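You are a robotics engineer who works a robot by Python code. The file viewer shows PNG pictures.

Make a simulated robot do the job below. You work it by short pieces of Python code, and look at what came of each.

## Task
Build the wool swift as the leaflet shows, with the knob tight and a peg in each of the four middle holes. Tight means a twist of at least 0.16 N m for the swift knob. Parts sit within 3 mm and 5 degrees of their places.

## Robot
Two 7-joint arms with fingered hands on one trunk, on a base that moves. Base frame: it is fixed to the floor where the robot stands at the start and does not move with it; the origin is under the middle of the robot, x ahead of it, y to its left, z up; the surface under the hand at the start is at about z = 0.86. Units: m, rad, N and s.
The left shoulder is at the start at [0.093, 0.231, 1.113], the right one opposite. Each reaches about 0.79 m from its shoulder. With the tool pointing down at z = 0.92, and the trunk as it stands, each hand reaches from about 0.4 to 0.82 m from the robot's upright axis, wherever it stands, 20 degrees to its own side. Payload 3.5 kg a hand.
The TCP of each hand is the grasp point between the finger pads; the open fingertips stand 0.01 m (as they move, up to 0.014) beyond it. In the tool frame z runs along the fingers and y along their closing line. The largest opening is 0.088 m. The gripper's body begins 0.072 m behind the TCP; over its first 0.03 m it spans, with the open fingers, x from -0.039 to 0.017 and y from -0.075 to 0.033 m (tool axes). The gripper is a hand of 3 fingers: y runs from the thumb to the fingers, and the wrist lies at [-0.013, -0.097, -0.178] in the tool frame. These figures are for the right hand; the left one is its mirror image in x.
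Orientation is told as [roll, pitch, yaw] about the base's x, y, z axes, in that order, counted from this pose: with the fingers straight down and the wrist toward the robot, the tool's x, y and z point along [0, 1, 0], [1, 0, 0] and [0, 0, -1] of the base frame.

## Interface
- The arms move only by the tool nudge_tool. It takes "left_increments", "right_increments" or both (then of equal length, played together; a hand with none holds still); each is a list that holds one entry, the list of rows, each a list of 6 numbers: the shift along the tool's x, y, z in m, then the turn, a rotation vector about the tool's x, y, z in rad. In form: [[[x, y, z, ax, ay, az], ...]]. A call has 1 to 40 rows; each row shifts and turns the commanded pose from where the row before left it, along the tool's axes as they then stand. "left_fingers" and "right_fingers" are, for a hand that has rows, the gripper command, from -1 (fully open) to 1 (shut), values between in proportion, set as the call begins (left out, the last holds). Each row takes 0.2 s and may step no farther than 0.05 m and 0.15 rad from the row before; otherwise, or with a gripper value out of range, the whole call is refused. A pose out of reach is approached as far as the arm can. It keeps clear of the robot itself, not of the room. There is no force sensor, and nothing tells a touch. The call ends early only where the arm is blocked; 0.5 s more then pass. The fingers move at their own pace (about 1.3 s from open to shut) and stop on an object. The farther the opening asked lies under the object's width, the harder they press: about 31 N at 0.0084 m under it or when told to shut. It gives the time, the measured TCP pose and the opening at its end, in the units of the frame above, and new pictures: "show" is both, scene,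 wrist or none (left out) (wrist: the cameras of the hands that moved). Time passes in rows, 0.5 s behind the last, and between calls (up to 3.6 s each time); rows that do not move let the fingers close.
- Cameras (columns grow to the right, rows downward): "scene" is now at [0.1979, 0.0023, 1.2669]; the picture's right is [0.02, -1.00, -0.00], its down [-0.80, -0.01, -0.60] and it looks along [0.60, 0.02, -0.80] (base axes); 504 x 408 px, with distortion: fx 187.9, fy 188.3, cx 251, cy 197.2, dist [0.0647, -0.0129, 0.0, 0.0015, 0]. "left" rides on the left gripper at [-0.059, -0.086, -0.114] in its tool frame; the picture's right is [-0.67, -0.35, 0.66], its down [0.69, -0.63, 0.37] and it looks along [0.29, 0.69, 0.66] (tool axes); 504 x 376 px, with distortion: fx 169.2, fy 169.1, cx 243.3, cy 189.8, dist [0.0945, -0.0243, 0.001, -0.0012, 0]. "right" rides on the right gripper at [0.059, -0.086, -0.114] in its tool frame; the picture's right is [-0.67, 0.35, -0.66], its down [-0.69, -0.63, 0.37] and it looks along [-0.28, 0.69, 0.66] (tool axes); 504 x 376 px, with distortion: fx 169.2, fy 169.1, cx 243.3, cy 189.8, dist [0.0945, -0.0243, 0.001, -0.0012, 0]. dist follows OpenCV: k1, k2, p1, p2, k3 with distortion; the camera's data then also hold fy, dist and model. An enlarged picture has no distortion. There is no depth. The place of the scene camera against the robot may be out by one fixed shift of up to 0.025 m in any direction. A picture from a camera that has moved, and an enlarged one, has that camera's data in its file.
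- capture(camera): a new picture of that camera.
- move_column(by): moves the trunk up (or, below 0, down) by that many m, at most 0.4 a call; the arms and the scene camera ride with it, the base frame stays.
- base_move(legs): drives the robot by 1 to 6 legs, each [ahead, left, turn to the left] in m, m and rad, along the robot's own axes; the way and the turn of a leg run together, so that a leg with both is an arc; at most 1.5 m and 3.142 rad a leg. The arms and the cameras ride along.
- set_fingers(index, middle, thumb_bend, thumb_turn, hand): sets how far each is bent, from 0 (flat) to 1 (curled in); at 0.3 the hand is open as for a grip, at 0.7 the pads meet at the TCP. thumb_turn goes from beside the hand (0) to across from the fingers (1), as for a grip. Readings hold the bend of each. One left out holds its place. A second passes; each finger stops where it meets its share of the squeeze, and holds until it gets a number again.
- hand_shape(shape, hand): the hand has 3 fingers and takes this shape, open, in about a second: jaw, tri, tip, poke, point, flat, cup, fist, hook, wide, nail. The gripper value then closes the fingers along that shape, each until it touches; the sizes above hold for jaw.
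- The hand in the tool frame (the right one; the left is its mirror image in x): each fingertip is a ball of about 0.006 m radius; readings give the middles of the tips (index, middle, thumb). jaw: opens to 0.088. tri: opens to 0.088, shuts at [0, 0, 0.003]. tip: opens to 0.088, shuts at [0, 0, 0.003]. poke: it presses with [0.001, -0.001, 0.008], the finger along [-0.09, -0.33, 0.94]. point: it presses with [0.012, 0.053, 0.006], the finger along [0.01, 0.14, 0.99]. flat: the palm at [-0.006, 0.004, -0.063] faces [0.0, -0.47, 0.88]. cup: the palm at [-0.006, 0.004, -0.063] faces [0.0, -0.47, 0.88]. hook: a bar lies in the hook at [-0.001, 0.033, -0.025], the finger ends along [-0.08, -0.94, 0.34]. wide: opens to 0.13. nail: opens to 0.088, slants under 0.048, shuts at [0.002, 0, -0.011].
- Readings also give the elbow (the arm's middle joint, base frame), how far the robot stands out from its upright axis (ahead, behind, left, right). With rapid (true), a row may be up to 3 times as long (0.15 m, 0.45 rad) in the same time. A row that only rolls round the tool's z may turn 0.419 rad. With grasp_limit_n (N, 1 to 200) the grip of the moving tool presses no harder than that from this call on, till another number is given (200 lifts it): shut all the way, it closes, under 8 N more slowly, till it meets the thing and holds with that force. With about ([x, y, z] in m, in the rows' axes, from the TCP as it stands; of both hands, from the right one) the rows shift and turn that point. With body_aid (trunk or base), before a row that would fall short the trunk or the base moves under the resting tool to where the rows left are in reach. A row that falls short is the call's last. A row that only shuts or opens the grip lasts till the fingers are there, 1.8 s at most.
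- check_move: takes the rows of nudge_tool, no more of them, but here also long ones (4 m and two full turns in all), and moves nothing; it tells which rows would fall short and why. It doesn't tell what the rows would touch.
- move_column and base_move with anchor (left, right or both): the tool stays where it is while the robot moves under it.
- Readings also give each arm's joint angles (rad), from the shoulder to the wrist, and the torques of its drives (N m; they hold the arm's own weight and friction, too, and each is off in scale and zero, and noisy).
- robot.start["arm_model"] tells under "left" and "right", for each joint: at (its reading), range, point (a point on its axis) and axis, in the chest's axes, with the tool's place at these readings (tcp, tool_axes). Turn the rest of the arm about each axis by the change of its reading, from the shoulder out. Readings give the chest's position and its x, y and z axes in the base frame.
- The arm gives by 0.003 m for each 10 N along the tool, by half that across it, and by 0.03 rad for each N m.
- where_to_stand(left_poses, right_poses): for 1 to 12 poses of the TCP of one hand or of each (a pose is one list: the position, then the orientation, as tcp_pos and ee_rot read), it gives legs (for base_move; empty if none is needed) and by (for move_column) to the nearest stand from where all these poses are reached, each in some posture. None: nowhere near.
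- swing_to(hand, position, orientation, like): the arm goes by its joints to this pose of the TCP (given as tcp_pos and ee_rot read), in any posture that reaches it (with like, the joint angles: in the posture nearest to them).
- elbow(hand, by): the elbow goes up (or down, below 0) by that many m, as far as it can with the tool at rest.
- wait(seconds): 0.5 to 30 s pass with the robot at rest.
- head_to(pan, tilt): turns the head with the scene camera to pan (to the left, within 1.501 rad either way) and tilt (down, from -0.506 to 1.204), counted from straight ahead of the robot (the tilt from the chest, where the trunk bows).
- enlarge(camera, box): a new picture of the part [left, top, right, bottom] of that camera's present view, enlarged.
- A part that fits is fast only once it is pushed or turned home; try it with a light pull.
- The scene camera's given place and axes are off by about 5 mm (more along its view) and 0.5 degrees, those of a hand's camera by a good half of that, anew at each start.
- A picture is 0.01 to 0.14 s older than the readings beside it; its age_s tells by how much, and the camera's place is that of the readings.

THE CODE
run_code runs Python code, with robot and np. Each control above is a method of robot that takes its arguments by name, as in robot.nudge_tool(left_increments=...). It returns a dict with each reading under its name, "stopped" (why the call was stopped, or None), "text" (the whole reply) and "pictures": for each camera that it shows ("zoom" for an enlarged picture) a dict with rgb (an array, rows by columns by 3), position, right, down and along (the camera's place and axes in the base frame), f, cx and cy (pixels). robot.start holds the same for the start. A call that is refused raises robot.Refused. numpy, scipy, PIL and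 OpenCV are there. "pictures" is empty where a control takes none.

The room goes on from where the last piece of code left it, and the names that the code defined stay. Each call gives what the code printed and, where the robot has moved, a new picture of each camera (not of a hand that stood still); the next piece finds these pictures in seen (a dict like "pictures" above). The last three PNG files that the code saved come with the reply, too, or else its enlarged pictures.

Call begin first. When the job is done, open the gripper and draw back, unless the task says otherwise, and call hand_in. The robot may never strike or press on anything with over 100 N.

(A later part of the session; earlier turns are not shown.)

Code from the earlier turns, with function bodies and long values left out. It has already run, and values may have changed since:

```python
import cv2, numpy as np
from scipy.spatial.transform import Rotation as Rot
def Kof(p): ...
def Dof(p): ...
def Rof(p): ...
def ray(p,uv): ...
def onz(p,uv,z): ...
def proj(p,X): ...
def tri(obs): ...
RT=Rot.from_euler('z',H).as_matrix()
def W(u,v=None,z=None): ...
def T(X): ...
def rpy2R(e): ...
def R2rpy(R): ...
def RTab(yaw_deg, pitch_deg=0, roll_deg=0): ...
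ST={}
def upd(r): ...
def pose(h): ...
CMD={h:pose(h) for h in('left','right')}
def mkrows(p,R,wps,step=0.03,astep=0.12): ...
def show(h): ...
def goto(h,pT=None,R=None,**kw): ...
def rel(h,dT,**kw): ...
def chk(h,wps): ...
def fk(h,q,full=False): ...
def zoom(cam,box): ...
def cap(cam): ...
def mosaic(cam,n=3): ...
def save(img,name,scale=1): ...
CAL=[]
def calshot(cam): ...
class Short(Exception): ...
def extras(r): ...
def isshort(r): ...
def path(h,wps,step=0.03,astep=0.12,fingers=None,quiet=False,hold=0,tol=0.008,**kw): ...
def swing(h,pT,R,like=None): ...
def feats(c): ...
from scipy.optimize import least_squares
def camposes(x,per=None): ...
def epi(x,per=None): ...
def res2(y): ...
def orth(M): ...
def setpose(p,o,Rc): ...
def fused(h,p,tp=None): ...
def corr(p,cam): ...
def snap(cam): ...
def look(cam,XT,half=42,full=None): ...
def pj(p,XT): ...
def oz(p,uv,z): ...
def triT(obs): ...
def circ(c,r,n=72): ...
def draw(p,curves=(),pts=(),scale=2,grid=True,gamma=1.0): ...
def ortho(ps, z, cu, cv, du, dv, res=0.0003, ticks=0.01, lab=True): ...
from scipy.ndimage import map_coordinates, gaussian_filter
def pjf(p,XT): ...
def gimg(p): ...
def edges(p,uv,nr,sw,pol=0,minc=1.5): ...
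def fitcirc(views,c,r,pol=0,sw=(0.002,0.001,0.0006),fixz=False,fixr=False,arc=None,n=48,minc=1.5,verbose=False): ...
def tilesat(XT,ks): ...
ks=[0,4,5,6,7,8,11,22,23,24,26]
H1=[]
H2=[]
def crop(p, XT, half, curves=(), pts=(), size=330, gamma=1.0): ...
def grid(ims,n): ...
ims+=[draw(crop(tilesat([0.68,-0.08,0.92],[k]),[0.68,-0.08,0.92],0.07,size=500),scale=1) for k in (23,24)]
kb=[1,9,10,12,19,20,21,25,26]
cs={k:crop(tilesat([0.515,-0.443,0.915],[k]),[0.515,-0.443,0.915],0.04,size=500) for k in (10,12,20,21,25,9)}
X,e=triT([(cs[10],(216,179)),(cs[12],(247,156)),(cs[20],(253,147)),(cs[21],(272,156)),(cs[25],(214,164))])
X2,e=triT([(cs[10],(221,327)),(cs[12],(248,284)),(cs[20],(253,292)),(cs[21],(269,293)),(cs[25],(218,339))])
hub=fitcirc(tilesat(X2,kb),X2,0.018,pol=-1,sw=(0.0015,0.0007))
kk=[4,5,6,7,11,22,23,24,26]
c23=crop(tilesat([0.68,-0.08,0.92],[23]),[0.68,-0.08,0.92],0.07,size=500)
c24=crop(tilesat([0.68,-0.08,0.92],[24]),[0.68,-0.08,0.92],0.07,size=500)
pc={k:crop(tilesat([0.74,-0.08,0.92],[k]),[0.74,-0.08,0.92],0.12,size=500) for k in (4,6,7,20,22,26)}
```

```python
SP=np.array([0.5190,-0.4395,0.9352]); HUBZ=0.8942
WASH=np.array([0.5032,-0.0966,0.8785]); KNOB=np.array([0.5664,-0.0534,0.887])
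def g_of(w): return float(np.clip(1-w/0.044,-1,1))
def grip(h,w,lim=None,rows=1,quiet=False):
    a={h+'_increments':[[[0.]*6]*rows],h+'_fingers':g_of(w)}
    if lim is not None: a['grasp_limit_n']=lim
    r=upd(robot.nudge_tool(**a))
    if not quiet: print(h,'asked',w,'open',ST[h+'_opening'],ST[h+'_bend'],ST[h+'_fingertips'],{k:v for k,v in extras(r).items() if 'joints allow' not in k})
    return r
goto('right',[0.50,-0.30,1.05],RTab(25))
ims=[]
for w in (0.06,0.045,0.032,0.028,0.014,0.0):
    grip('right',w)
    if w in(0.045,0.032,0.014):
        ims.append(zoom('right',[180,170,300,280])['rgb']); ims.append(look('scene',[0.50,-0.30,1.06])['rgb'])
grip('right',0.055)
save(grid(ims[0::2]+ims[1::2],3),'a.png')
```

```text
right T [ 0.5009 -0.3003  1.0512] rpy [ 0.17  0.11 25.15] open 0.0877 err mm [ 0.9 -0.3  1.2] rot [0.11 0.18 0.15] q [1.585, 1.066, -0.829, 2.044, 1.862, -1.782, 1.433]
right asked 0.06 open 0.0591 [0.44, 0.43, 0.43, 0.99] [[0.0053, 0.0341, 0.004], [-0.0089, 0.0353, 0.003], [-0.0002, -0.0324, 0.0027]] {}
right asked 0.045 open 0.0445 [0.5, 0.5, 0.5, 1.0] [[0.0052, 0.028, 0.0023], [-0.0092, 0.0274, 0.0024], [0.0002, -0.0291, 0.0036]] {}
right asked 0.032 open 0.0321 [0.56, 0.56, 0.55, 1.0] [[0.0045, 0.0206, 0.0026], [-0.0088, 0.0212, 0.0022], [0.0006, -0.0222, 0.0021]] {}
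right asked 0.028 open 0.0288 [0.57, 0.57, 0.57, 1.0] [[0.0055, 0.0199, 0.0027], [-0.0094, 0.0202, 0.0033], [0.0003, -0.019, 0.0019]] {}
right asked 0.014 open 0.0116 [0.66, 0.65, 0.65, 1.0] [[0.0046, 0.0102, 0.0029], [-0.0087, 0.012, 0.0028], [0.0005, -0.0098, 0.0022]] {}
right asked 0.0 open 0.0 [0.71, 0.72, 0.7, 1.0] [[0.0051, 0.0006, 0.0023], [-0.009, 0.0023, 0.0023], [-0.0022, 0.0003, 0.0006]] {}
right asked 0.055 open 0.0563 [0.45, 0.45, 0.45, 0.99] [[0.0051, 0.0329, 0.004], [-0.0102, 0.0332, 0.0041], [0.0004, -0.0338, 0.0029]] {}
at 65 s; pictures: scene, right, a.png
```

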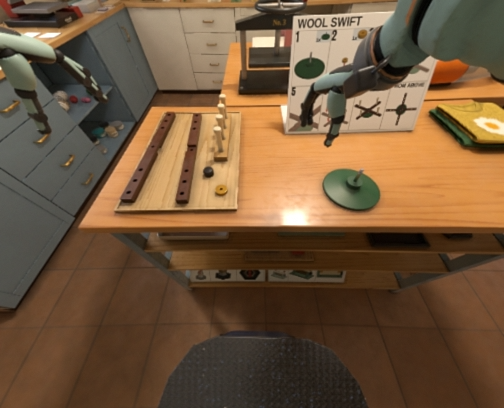

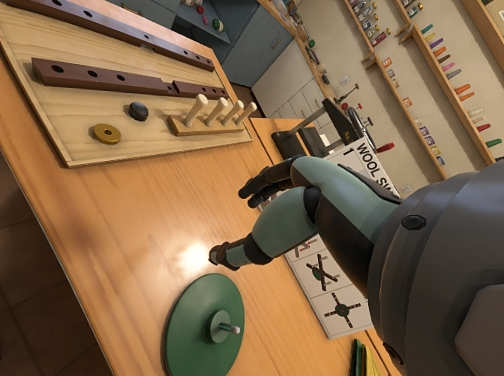

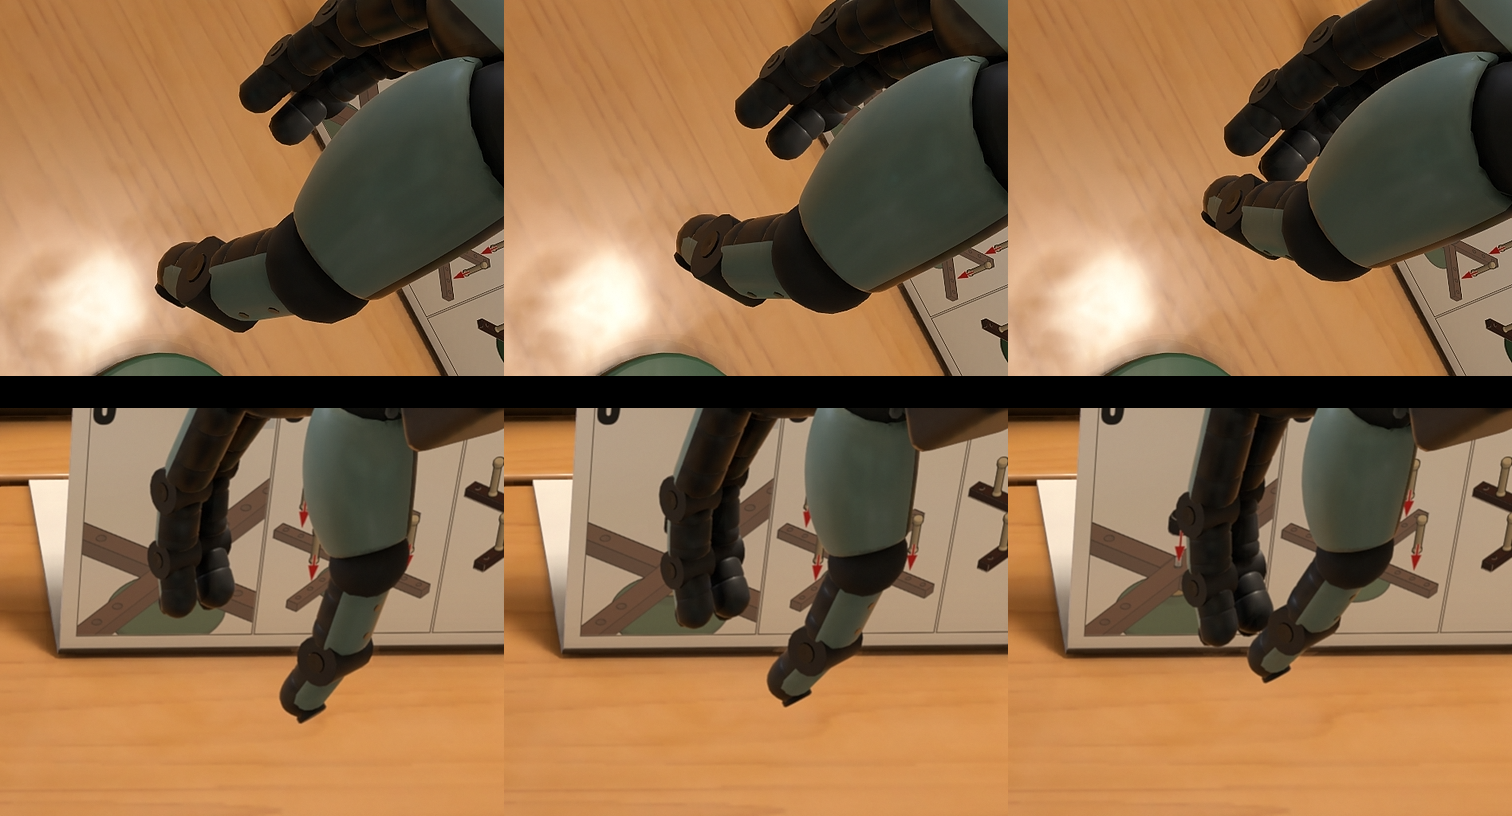

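```python
Rw=RTab(20)
def toolT(R,v): return T(R@np.array(v,float))
pw=WASH-toolT(Rw,[-0.0015,0,0])
grip('right',0.05)
goto('right',[pw[0],pw[1],1.02],Rw)
goto('right',[pw[0],pw[1],0.90],Rw)
a=look('right',WASH); b=look('scene',WASH); c=look('left',WASH)
print(fitcirc([a],WASH,0.0158,fixz=True,arc=lambda c:c>-2))
def tipsT(h,tp=None):
    p,R=tp or pose(h); return np.array([T(p+R@np.array(t)) for t in ST[h+'_fingertips']])
print(tipsT('right',a['tool']))
save(grid([draw(q,[circ(WASH,0.016),circ(WASH,0.0044)],tipsT('right',a['tool']),scale=1) for q in (a,b,c)],3),'a.png')
```

```text
right asked 0.05 open 0.0502 [0.47, 0.48, 0.47, 1.0] [[0.0048, 0.0317, 0.0046], [-0.0095, 0.0313, 0.0029], [-0.001, -0.0309, 0.0026]] {}
right T [ 0.5025 -0.0935  1.0208] rpy [-0.11  0.17 20.17] open 0.0509 err mm [-0.2  1.7  0.8] rot [-0.17  0.12  0.17] q [1.852, 0.442, -1.105, 1.637, 1.667, -1.85, 1.796]
right T [ 0.5021 -0.0959  0.9022] rpy [-0.11  0.17 20.17] open 0.0509 err mm [-0.5 -0.7  2.2] rot [-0.17  0.12  0.17] q [1.63, 0.396, -1.23, 1.681, 1.358, -1.7, 1.803]
(array([ 0.5028, -0.097 ,  0.8785,  0.0154]), 0.08, 1)
[[ 0.5307 -0.0803  0.897 ]
 [ 0.5352 -0.0939  0.8988]
 [ 0.4732 -0.1061  0.8989]]
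at 69 s; pictures: scene, right, a.png
```

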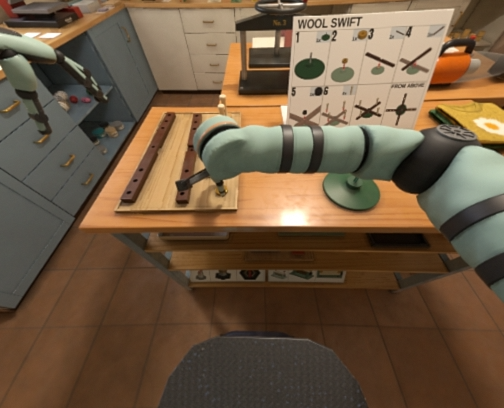

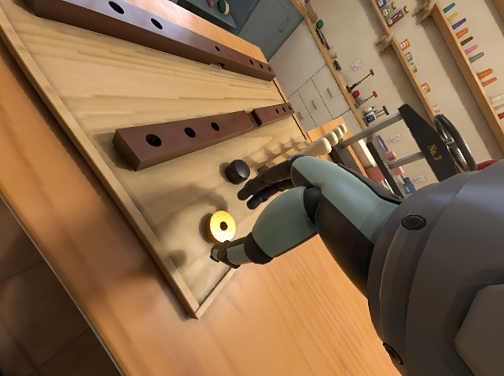

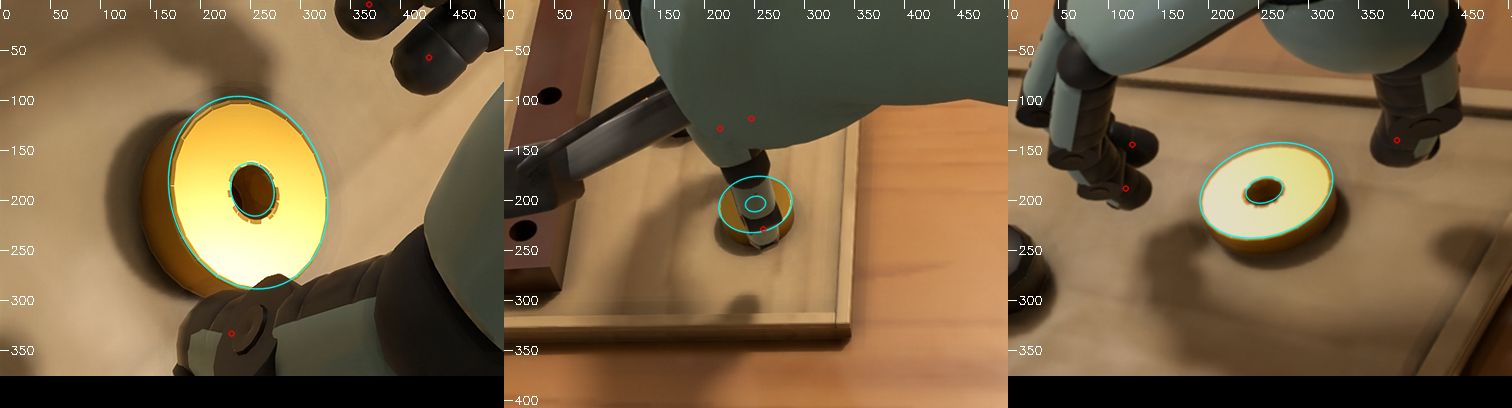

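```python
goto('right',[pw[0]+0.0003,pw[1],0.877],Rw,step=0.008)
a0=look('right',WASH); print('tool',T(a0['tool'][0]))
grip('right',0.0,lim=14)
a=look('right',WASH); c=look('left',WASH); print('tool',T(a['tool'][0]))
rel('right',[0,0,0.03],step=0.008)
X=WASH+[0,0,0.03]
a2=look('right',X); c2=look('left',X); print('tool',T(a2['tool'][0]))
print(ST['right_opening'],ST['right_fingertips'])
save(grid([draw(q,[circ(x,0.016),circ(x,0.0044)],scale=1) for q,x in ((a,WASH),(c,WASH),(a2,X),(c2,X))],2),'a.png')
```

```text
right T [ 0.5028 -0.0957  0.8788] rpy [-0.06  0.   20.17] open 0.0507 err mm [-0.1 -0.5  1.8] rot [-0.05 -0.02  0.17] q [1.587, 0.38, -1.257, 1.663, 1.29, -1.663, 1.792]
tool [ 0.5034 -0.0955  0.8781]
right asked 0.0 open 0.0359 [0.48, 0.58, 0.54, 1.0] [[0.0055, 0.0299, 0.0038], [-0.0097, 0.0207, 0.0027], [-0.0003, -0.0234, 0.003]] {}
tool [ 0.5039 -0.0956  0.8781]
right T [ 0.5036 -0.095   0.9073] rpy [-0.06  0.23 20.23] open 0.0116 err mm [0.6 0.1 0.3] rot [-0.13  0.2   0.23] q [1.639, 0.396, -1.223, 1.676, 1.37, -1.707, 1.799]
tool [ 0.5032 -0.0948  0.9066]
0.0116 [[0.0053, 0.0161, 0.0033], [-0.0088, 0.0088, 0.003], [-0.0003, -0.0114, 0.0029]]
at 73 s; pictures: scene, right, a.png
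```

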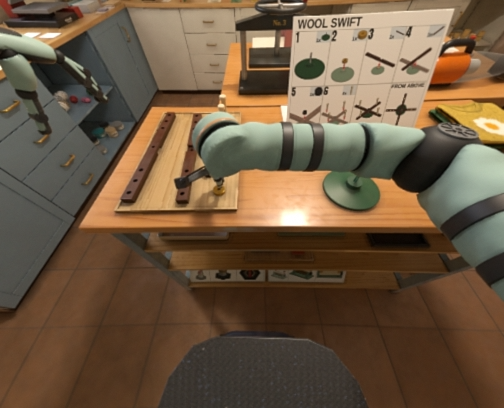

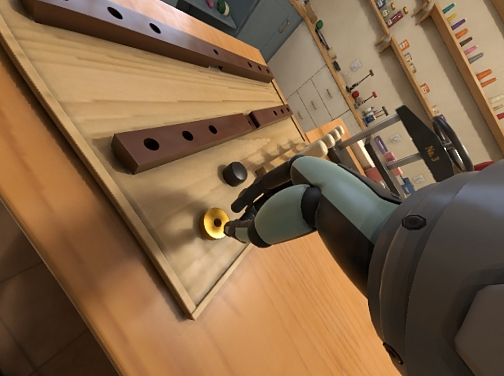

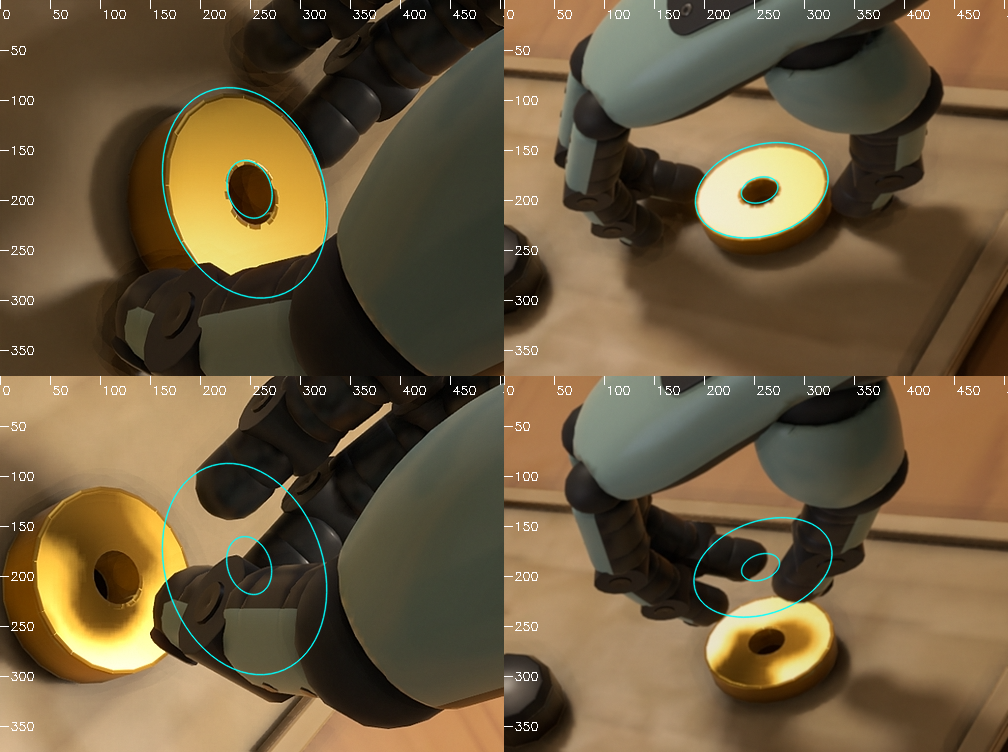

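```python
grip('right',0.041)
a=look('right',WASH); c=look('left',WASH)
f=fitcirc([a,c],WASH,0.0155,fixz=True,sw=(0.003,0.0015,0.0007)); print(f)
f2=fitcirc([a,c],f[0][:3],0.0044,fixz=True,pol=1,sw=(0.001,0.0007)); print(f2)
print('bottom',fitcirc([a,c],f[0][:3]-[0,0,0.01],0.016,fixr=True,sw=(0.0015,0.0007),arc=lambda c:c>0.3))
save(grid([draw(q,[circ(f[0][:3],0.016),circ(f[0][:3]-[0,0,0.01],0.016)],scale=1) for q in (a,c)],2),'a.png')
```

```text
right asked 0.041 open 0.0396 [0.51, 0.51, 0.52, 1.0] [[0.0048, 0.026, 0.0025], [-0.0091, 0.0262, 0.0026], [-0.0001, -0.0264, 0.0033]] {}
(array([ 0.5017, -0.0927,  0.8785,  0.0138]), 0.258, 2)
(array([ 0.5026, -0.0908,  0.8785,  0.0041]), 0.194, 2)
bottom (array([ 0.5004, -0.0904,  0.8735,  0.016 ]), 0.204, 2)
at 74 s; pictures: scene, right, a.png
```

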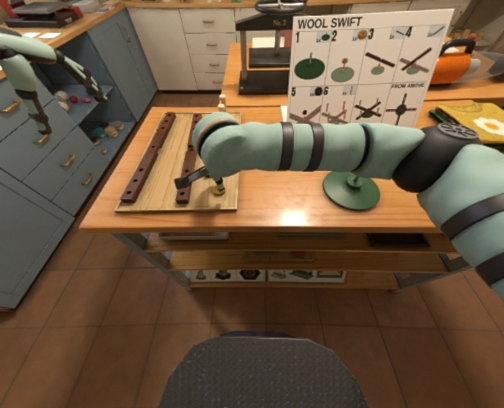

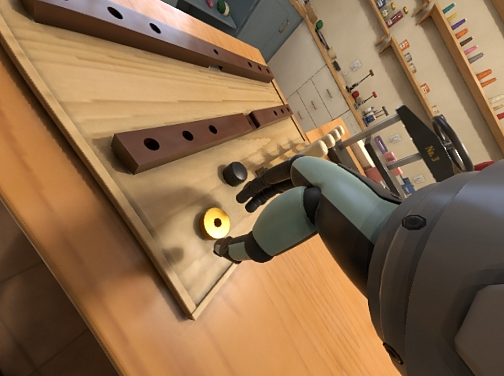

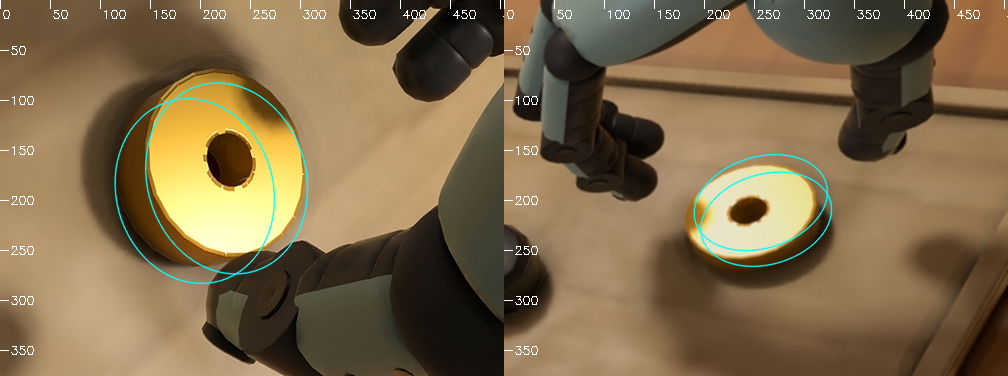

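```python
X0=oz(a,(231,160),0.8785); print(X0,oz(c,(244,210),0.8785))
f=fitcirc([a,c],X0,0.0155,fixz=True,sw=(0.001,0.0007)); print(f)
print('bottom',fitcirc([a,c],f[0][:3]-[0,0,0.01],0.016,fixr=True,sw=(0.0015,0.0007),arc=lambda c:c>0.3))
WASH=f[0][:3].copy()
pw=WASH-toolT(Rw,[-0.0015,0,0])
goto('right',[pw[0],pw[1],0.89],Rw,step=0.008)
goto('right',[pw[0],pw[1],0.8782],Rw,step=0.004)
a=look('right',WASH); c=look('left',WASH); print('tool',T(a['tool'][0]),pw, ST['right_fingertips'])
save(grid([draw(q,[circ(WASH,0.016),circ(WASH-[0,0,0.01],0.016)],tipsT('right',a['tool']),scale=1.5) for q in (a,c)],2),'a.png')
```

```text
[ 0.5033 -0.0907  0.8785] [ 0.5029 -0.0896  0.8785]
(array([ 0.503 , -0.0894,  0.8785,  0.0154]), 0.231, 2)
bottom (array([ 0.5036, -0.0905,  0.8673,  0.016 ]), 0.203, 2)
right T [ 0.5015 -0.0872  0.8897] rpy [-0.06  0.23 20.23] open 0.0393 err mm [-1.   0.8 -0.3] rot [-0.13  0.2   0.23] q [1.614, 0.365, -1.244, 1.653, 1.325, -1.686, 1.803]
right T [ 0.5022 -0.0885  0.8787] rpy [-0.06  0.23 20.23] open 0.0393 err mm [-0.3 -0.5  0.5] rot [-0.13  0.2   0.23] q [1.595, 0.356, -1.255, 1.641, 1.295, -1.667, 1.794]
tool [ 0.5026 -0.0878  0.8781] [ 0.5025 -0.088   0.8785] [[0.0048, 0.026, 0.0025], [-0.0091, 0.0262, 0.0026], [-0.0001, -0.0264, 0.0033]]
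at 76 s; pictures: scene, right, a.png
```

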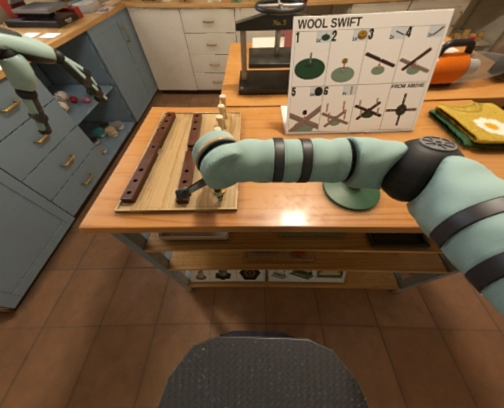

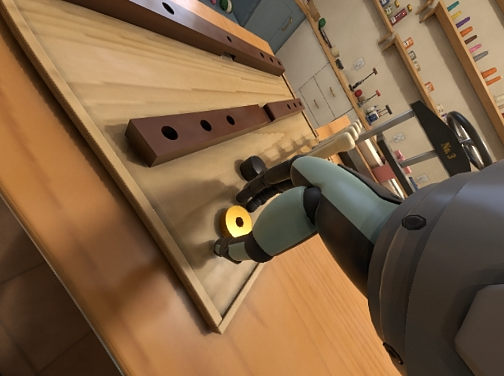

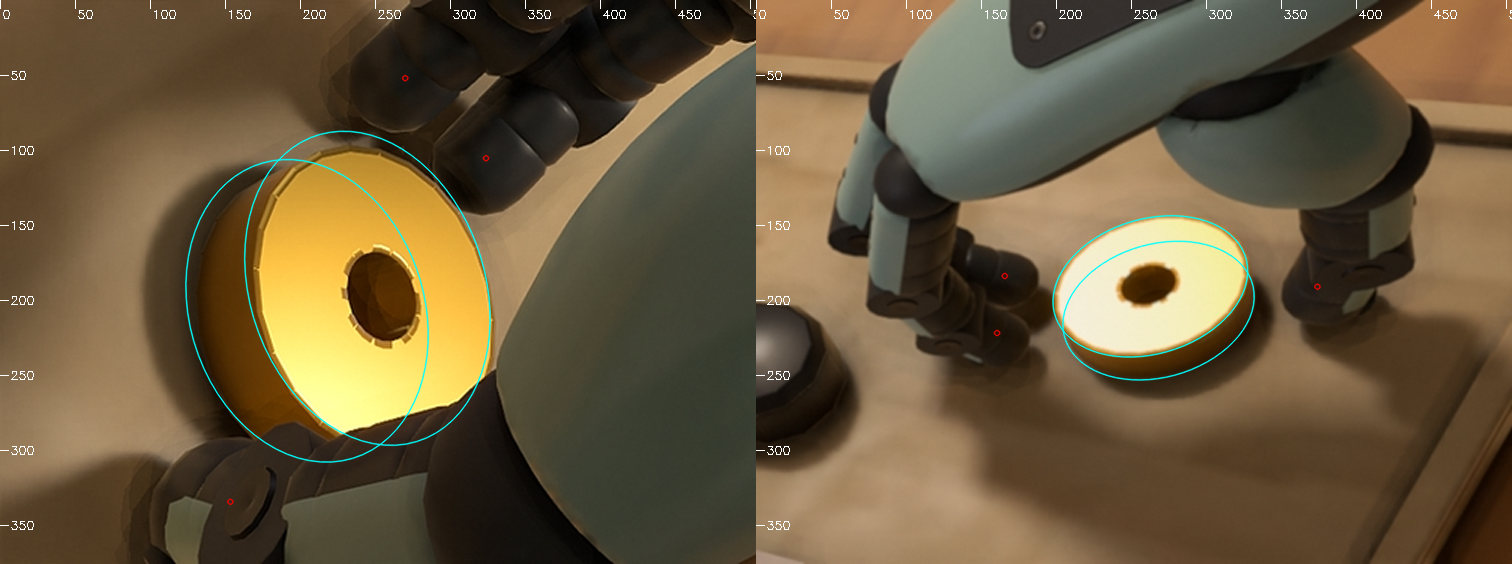

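```python
rel('right',[0.0002,-0.0008,0.0004])
grip('right',0.0,lim=14,rows=4)
a=look('right',WASH); c=look('left',WASH); print('tool',T(a['tool'][0]))
save(grid([draw(q,[],tipsT('right',a['tool']),scale=1.5) for q in (a,c)],2),'a.png')
```

```text
right T [ 0.502  -0.0882  0.8792] rpy [-0.06  0.23 20.23] open 0.0393 err mm [-0.7  0.6  0.6] rot [-0.13  0.2   0.23] q [1.595, 0.363, -1.253, 1.648, 1.297, -1.669, 1.794]
right asked 0.0 open 0.0238 [0.59, 0.59, 0.6, 1.0] [[0.0052, 0.0183, 0.0026], [-0.0094, 0.0178, 0.0031], [0.0003, -0.0182, 0.0022]] {}
tool [ 0.5023 -0.0883  0.8791]
at 78 s; pictures: scene, right, a.png
```

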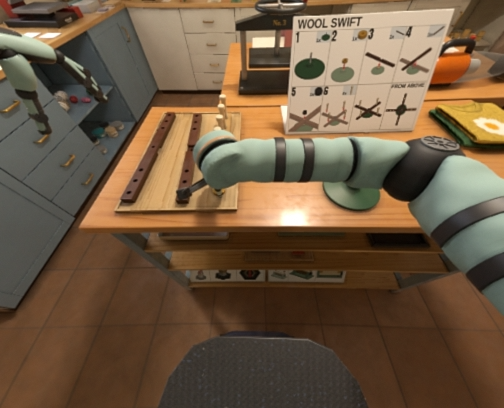

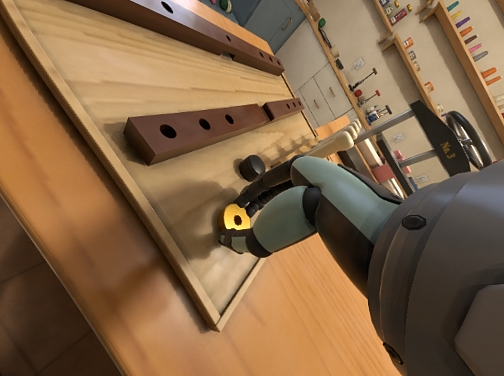

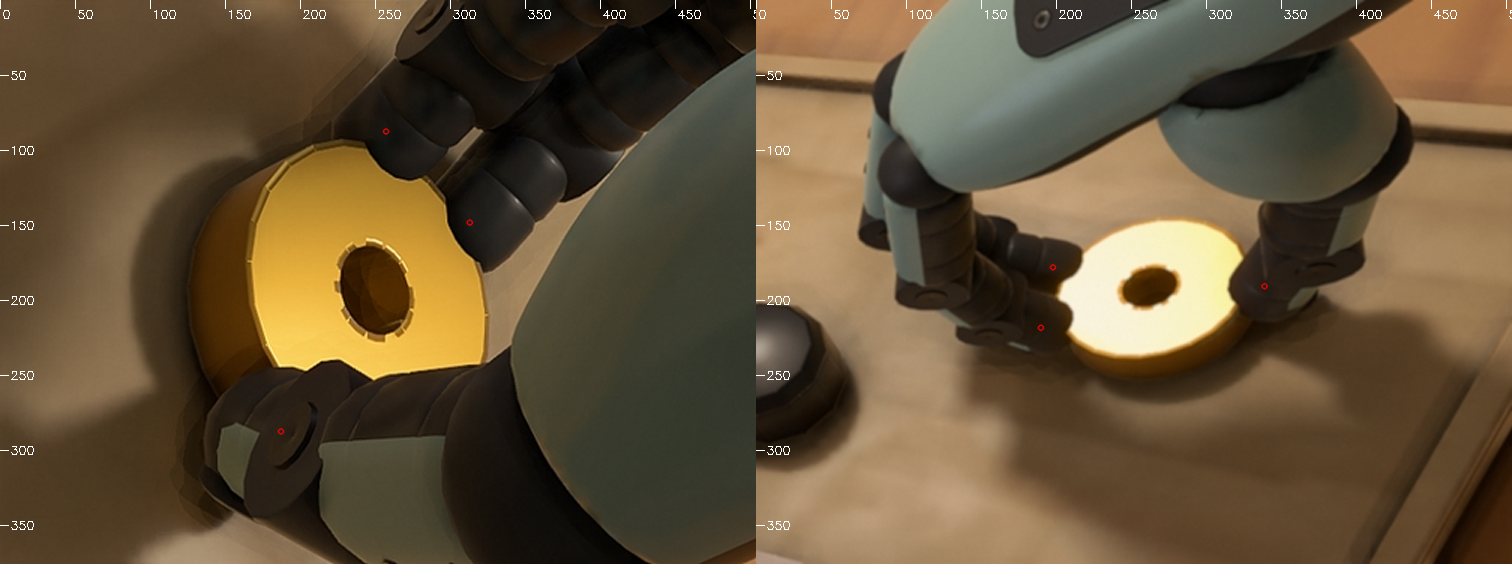

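```python
rel('right',[0,0,0.012],step=0.004)
X=WASH+[0,0,0.012]
a=look('right',X); c=look('left',X); print('tool',T(a['tool'][0]),ST['right_opening'],ST['right_fingertips'])
save(grid([draw(q,[circ(X,0.0158)],tipsT('right',a['tool']),scale=1.5) for q in (a,c)],2),'a.png')
```

```text
right T [ 0.5031 -0.0897  0.8925] rpy [-0.06  0.23 20.23] open 0.0238 err mm [ 0.4 -0.9  1.9] rot [-0.13  0.2   0.23] q [1.614, 0.372, -1.239, 1.656, 1.33, -1.688, 1.799]
tool [ 0.5028 -0.0899  0.8915] 0.0238 [[0.0052, 0.0183, 0.0026], [-0.0096, 0.017, 0.0034], [-0.0004, -0.0179, 0.0021]]
at 79 s; pictures: scene, right, a.png
```

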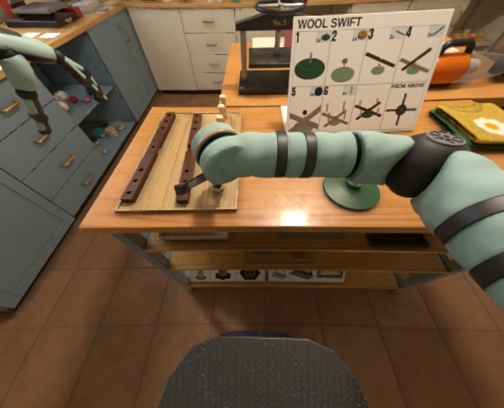

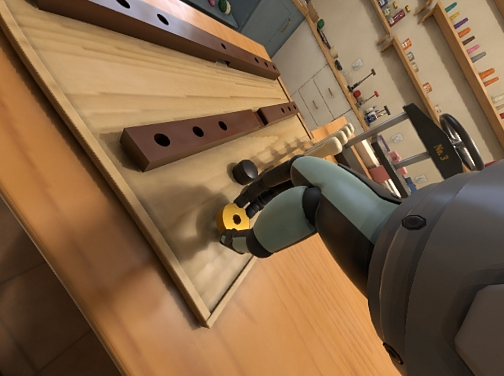

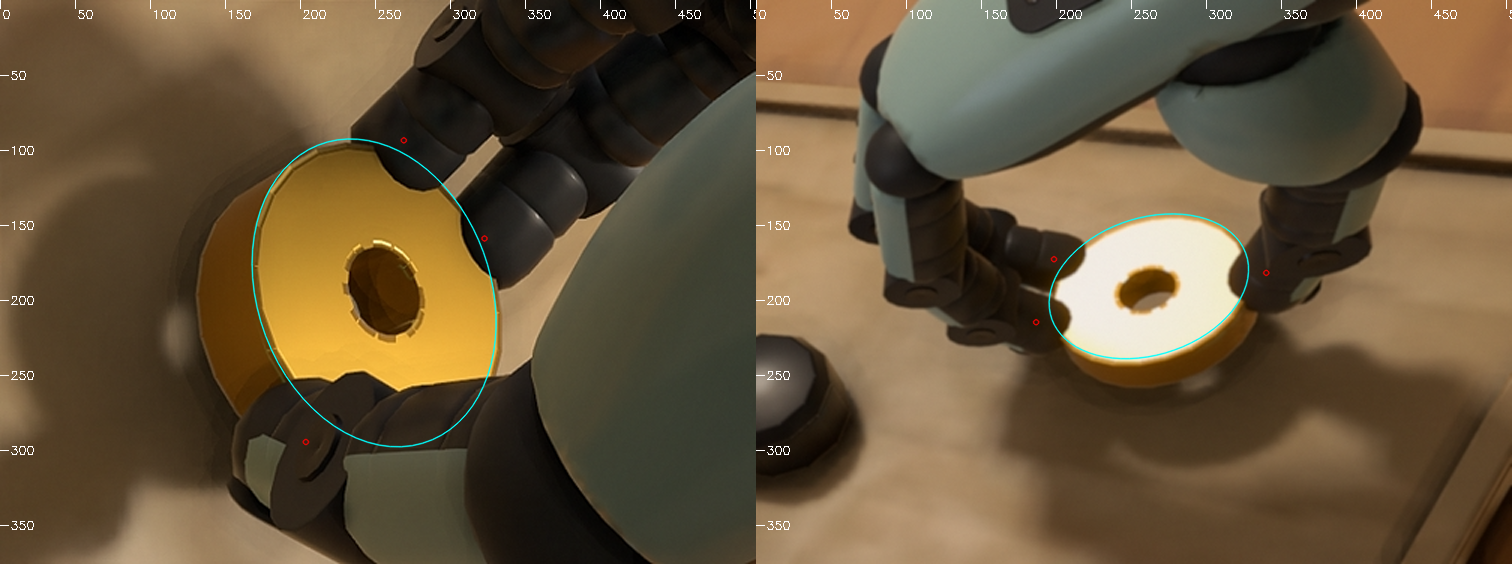

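```python
p=T(CMD['right'][0]); goto('right',[p[0],p[1],1.0],step=0.02,quiet=True)
ps=SP-toolT(Rw,[-0.0015,0,0])
goto('right',[ps[0],ps[1],1.0],Rw,step=0.025)
goto('right',[ps[0],ps[1],0.962],Rw,step=0.01)
grip('left',0.03,quiet=True)
path('left',[(W(0.56,-0.24,1.06),RTab(-65)),(W(0.57,-0.26,0.93),RTab(-65))])
X=np.array([SP[0],SP[1],0.961])
a=look('right',X-[0,0,0.022],half=50); c=look('left',X-[0,0,0.03]); b=look('scene',X-[0,0,0.03])
cv=[circ(X,0.0158),circ(SP,0.003),circ([SP[0],SP[1],HUBZ],0.018)]
print(ST['right_opening'])
save(grid([draw(q,cv,scale=1.5) for q in (a,c,b)],2),'a.png')
```

```text
right T [ 0.5174 -0.4377  0.9983] rpy [-0.06  0.23 20.34] open 0.0238 err mm [-1.1  0.4 -1.7] rot [-0.13  0.2   0.34] q [1.244, 1.426, -0.717, 2.07, 1.782, -1.463, 1.059]
right T [ 0.5177 -0.4379  0.9627] rpy [-0.06  0.23 20.23] open 0.0237 err mm [-0.7  0.2  0.7] rot [-0.13  0.2   0.23] q [1.157, 1.407, -0.735, 2.089, 1.663, -1.388, 1.054]
left T [ 0.5671 -0.2626  0.9318] rpy [  0.17   0.29 -65.09] open 0.0307 err mm [-2.9 -2.6  1.8] rot [ 0.33 -0.03 -0.09] q [1.393, 0.386, -0.714, 1.389, 1.614, -1.583, 0.391]
0.0234
at 91 s; pictures: scene, right, left, a.png
```

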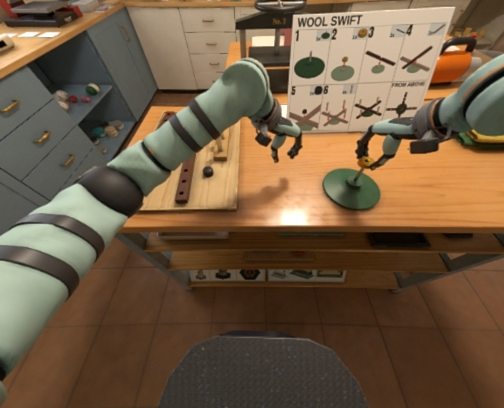

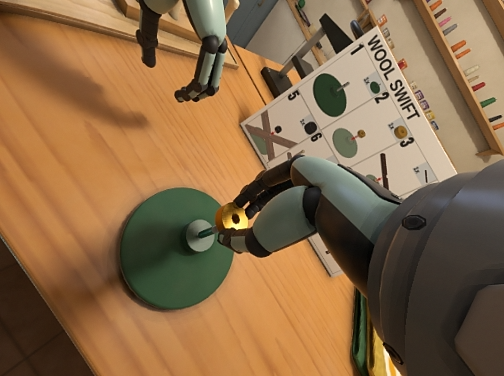

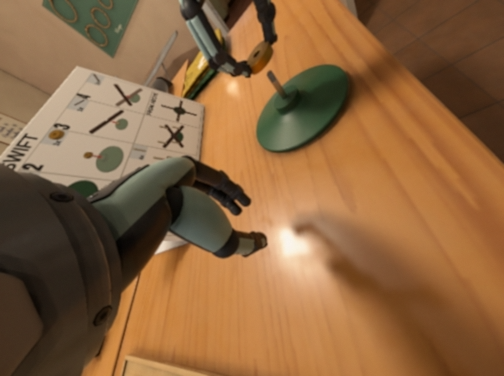

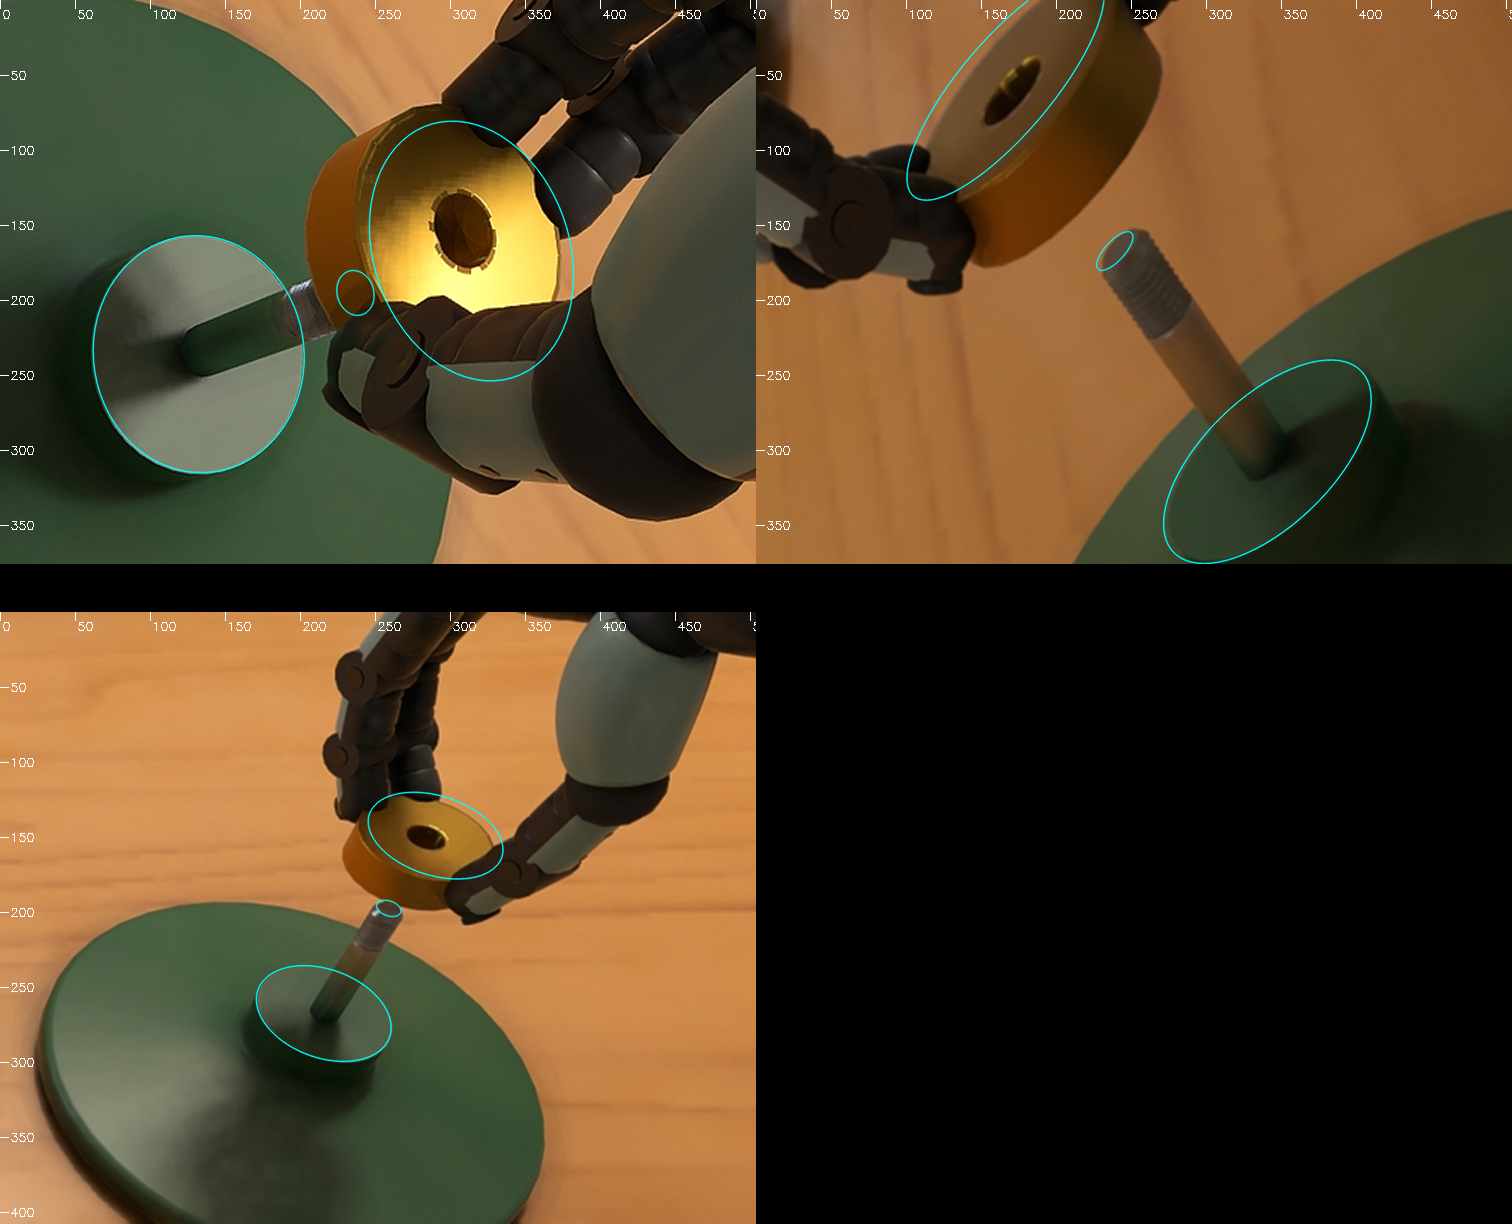

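```python
def frame(ax):
    ax=np.array(ax,float);ax/=np.linalg.norm(ax); e1=np.cross([0,1.,0],ax); e1/=np.linalg.norm(e1); return e1,np.cross(ax,e1),ax
def m_circle(c,ax,r,o,part=None,n=60):
    e1,e2,ax=frame(ax); a=np.linspace(0,2*np.pi,n,endpoint=False)
    if part is not None:
        t=o-c; a0=np.arctan2(t@e2,t@e1); a=a0+np.linspace(part[0],part[1],n)
    P=c+r*(np.outer(np.cos(a),e1)+np.outer(np.sin(a),e2)); Tn=-np.outer(np.sin(a),e1)+np.outer(np.cos(a),e2)
    return P,Tn
def m_sil(c,ax,r,h0,h1,o,n=12):
    ax=np.array(ax,float);ax/=np.linalg.norm(ax); t=o-c; t=t-ax*(t@ax); d=np.linalg.norm(t); t/=d; s=np.cross(ax,t); ca=r/d; sa=np.sqrt(1-ca*ca)
    hs=np.linspace(h0,h1,n)
    P=np.vstack([c+r*(ca*t+sg*sa*s)+np.outer(hs,ax) for sg in(1,-1)]); return P,np.tile(ax,(2*n,1))
def m_line(a,b,n=12):
    a=np.array(a,float);b=np.array(b,float); return a+np.outer(np.linspace(0,1,n),b-a),np.tile((b-a)/np.linalg.norm(b-a),(n,1))
def cat(L): return np.vstack([l[0] for l in L]),np.vstack([l[1] for l in L])
def fitm(views,model,x0,sig,sw=(0.002,0.001,0.0006),minc=1.5,valid=None,fs=0.2):
    # model(x,o,p)->(points,tangents) in table frame; sig = prior sigma per parameter
    x0=np.array(x0,float); x=x0.copy(); sig=np.array(sig,float)
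    for s in sw:
        obs=[]
        for p in views:
            o=T(p['position']); P,Tn=model(x,o,p); uv=pjf(p,P); t=pjf(p,P+1e-4*Tn)-uv; nr=np.c_[t[:,1],-t[:,0]]; nr/=np.linalg.norm(nr,axis=1,keepdims=True)
            k=((P.mean(0)-o)@T(p['along']))/p['f']
            e,ok=edges(p,uv,nr,max(1.5,s/k),0,minc)
            if valid is not None: ok&=valid(p,e,nr)
            obs.append((p,o,e,nr,ok,k))
        def f(z):
            return np.concatenate([(((pjf(p,model(z,o,p)[0])-e)*nr).sum(1)*k*1000)[ok] for p,o,e,nr,ok,k in obs]+[(z-x0)/sig*0.1])
        so=least_squares(f,x,loss='cauchy',f_scale=max(fs,s*200),x_scale=sig); x=so.x
    for p,o,e,nr,ok,k in obs: p['_e']=e[ok]
    r=so.fun[:-len(x)]
    return x,round(float(np.median(np.abs(r))),3),[int(ob[4].sum()) for ob in obs]
def drawm(p,models,scale=1.5,gamma=0.8,edge=True):
    im=draw(p,scale=scale,gamma=gamma); o=T(p['position'])
    for model,x in models:
        for uv in pjf(p,model(x,o,p)[0]):
            cv2.circle(im,tuple(int(a) for a in np.clip(np.round(((uv+0.5)*scale-0.5)*16),-1e5,1e5)),16,(0,255,255),-1,cv2.LINE_AA,4)
    return im
Z=np.array([0,0,1.])
def mk_base(top=True,hub=True,lo=0.003,hi=0.026):
    def m(x,o,p):
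        c=np.array([SP[0],SP[1],HUBZ])+x[:3]; L=[m_sil(c,Z,0.0039,lo,hi,o,n=15)]
        if hub: L.append(m_circle(c,Z,0.018,o))
        if top and p['cam']!='right': L.append(m_circle(c+[0,0,SP[2]-HUBZ],Z,0.003,o,n=16))
        return cat(L)
    return m
def refcam(p,model,sw=(0.0015,0.0008,0.0005),**kw):
    x,r,n=fitm([p],model,np.zeros(3),[0.001]*3,sw=sw,**kw); p['position']=p['position']-W(x); return (x*1000).round(2),r,n
def m_washer(x,o,p):
    c=x[:3]; ax=np.array([x[3],x[4],1]); ax/=np.linalg.norm(ax)
    return cat([m_circle(c,ax,0.0154,o,part=(1.5,2*np.pi-1.5),n=30),m_circle(c,ax,0.0043,o,n=30),m_circle(c-0.0097*ax,ax,0.0157,o,part=(-1.4,1.4),n=40),m_sil(c,ax,0.0158,-0.009,-0.001,o,n=8)])
def notdark(th):
    def v(p,e,nr):
        g=p['rgb'][...,0].astype(np.float32)
        s=[map_coordinates(g,[(e+k*nr)[:,1],(e+k*nr)[:,0]],order=1,mode='nearest') for k in(-3,3)]
        return np.maximum(*s)>th
    return v
mb=mk_base()
for q in(a,c,b): print(refcam(q,mb))
X,e=triT([(a,(308,153)),(c,(170,61)),(b,(284,150))]); print(X,e)
xw,r,n=fitm([a,b,c],m_washer,np.r_[X,0,0],[0.002]*3+[0.1]*2,valid=notdark(70)); print(xw,r,n)
save(grid([drawm(q,[(mb,np.zeros(3)),(m_washer,xw)]) for q in (a,c,b)],2),'a.png')
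```

```text
(array([-0.7 ,  0.16,  0.72]), 0.045, [90])
(array([-0.9 ,  0.09, -0.18]), 0.031, [95])
(array([-0.13, -0.33, -0.29]), 0.038, [101])
[ 0.5185 -0.4369  0.9609] [0.1  0.1  0.12]
[ 0.5185 -0.4368  0.9608  0.011   0.0189] 0.119 [88, 96, 89]
at 91 s; pictures: a.png
```

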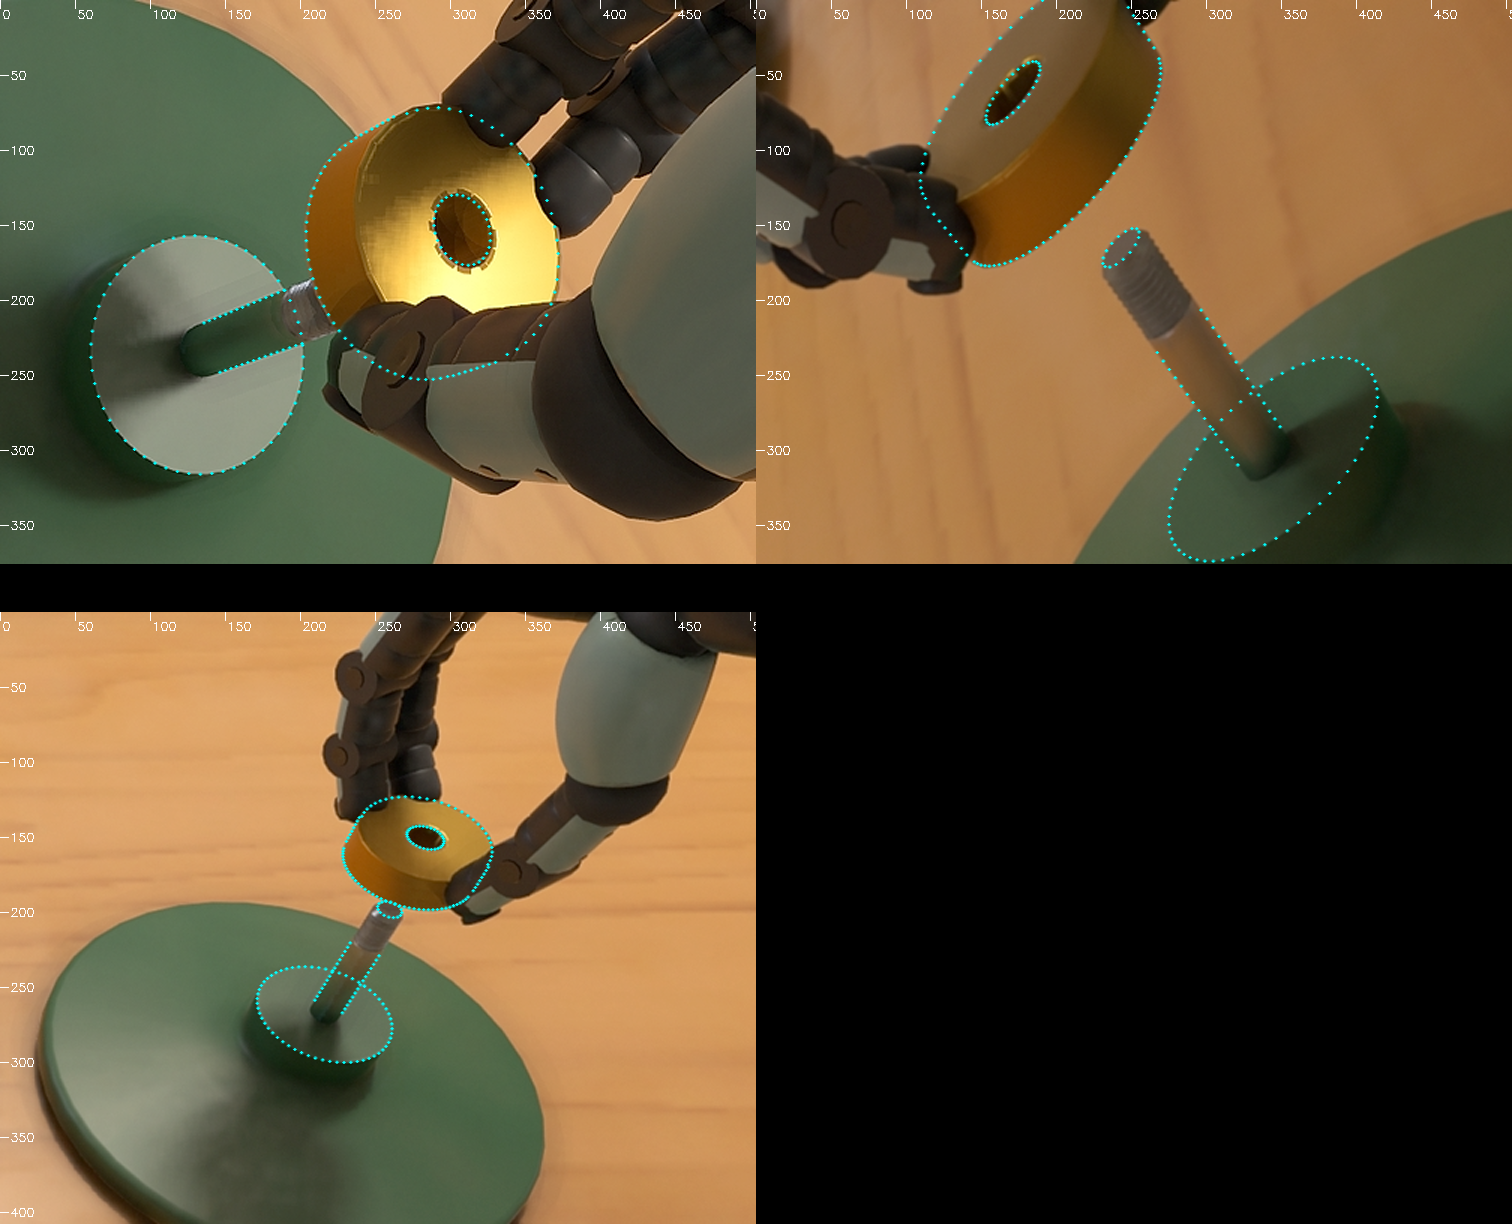

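```python
def rigid(h,c_now,c_tgt,rvT=(0,0,0),**kw):
    p,R=CMD[h]; dR=Rot.from_rotvec(W(rvT)).as_matrix()
    return path(h,[(W(c_tgt)+dR@(p-W(c_now)),dR@R)],**kw)
def tiltfix(ax):
    ax=np.array(ax,float); ax/=np.linalg.norm(ax); return np.cross(ax,Z)
def meas_washer(x0,mb=mk_base(top=False,hi=0.02),name='a.png'):
    X=np.array(x0[:3]); mid=np.array([SP[0],SP[1],(X[2]+HUBZ)/2])
    vs=[look('right',mid,half=50),look('left',mid),look('scene',mid)]
    for q in vs: print(refcam(q,mb),end=' ')
    x,r,n=fitm(vs,m_washer,x0,[0.002]*3+[0.1]*2,valid=notdark(70)); print('\nwasher',x,r,n,'off mm',((x[:2]-SP[:2])*1000).round(2))
    save(grid([drawm(q,[(mb,np.zeros(3)),(m_washer,x)],scale=1) for q in vs],3),name)
    return x
tg=np.array([SP[0],SP[1],0.9478])
rigid('right',xw[:3],tg,tiltfix([xw[3],xw[4],1]),step=0.005)
xw=meas_washer(np.r_[tg,0,0])
```

```text
right T [ 0.5192 -0.4389  0.9493] rpy [ 0.8  -0.63 20.17] open 0.0238 err mm [0.2 1.9 0.4] rot [-0.11  0.31  0.17] q [1.108, 1.408, -0.728, 2.094, 1.616, -1.33, 1.04]
(array([-0.12, -0.06,  0.08]), 0.056, [86]) (array([-0.92, -0.07, -0.27]), 0.037, [83]) (array([-0.25, -0.15, -0.17]), 0.026, [86]) 
washer [ 0.5188 -0.4379  0.9478 -0.0063  0.0093] 0.12 [90, 91, 97] off mm [-0.17  1.59]
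at 93 s; pictures: scene, right, a.png
```

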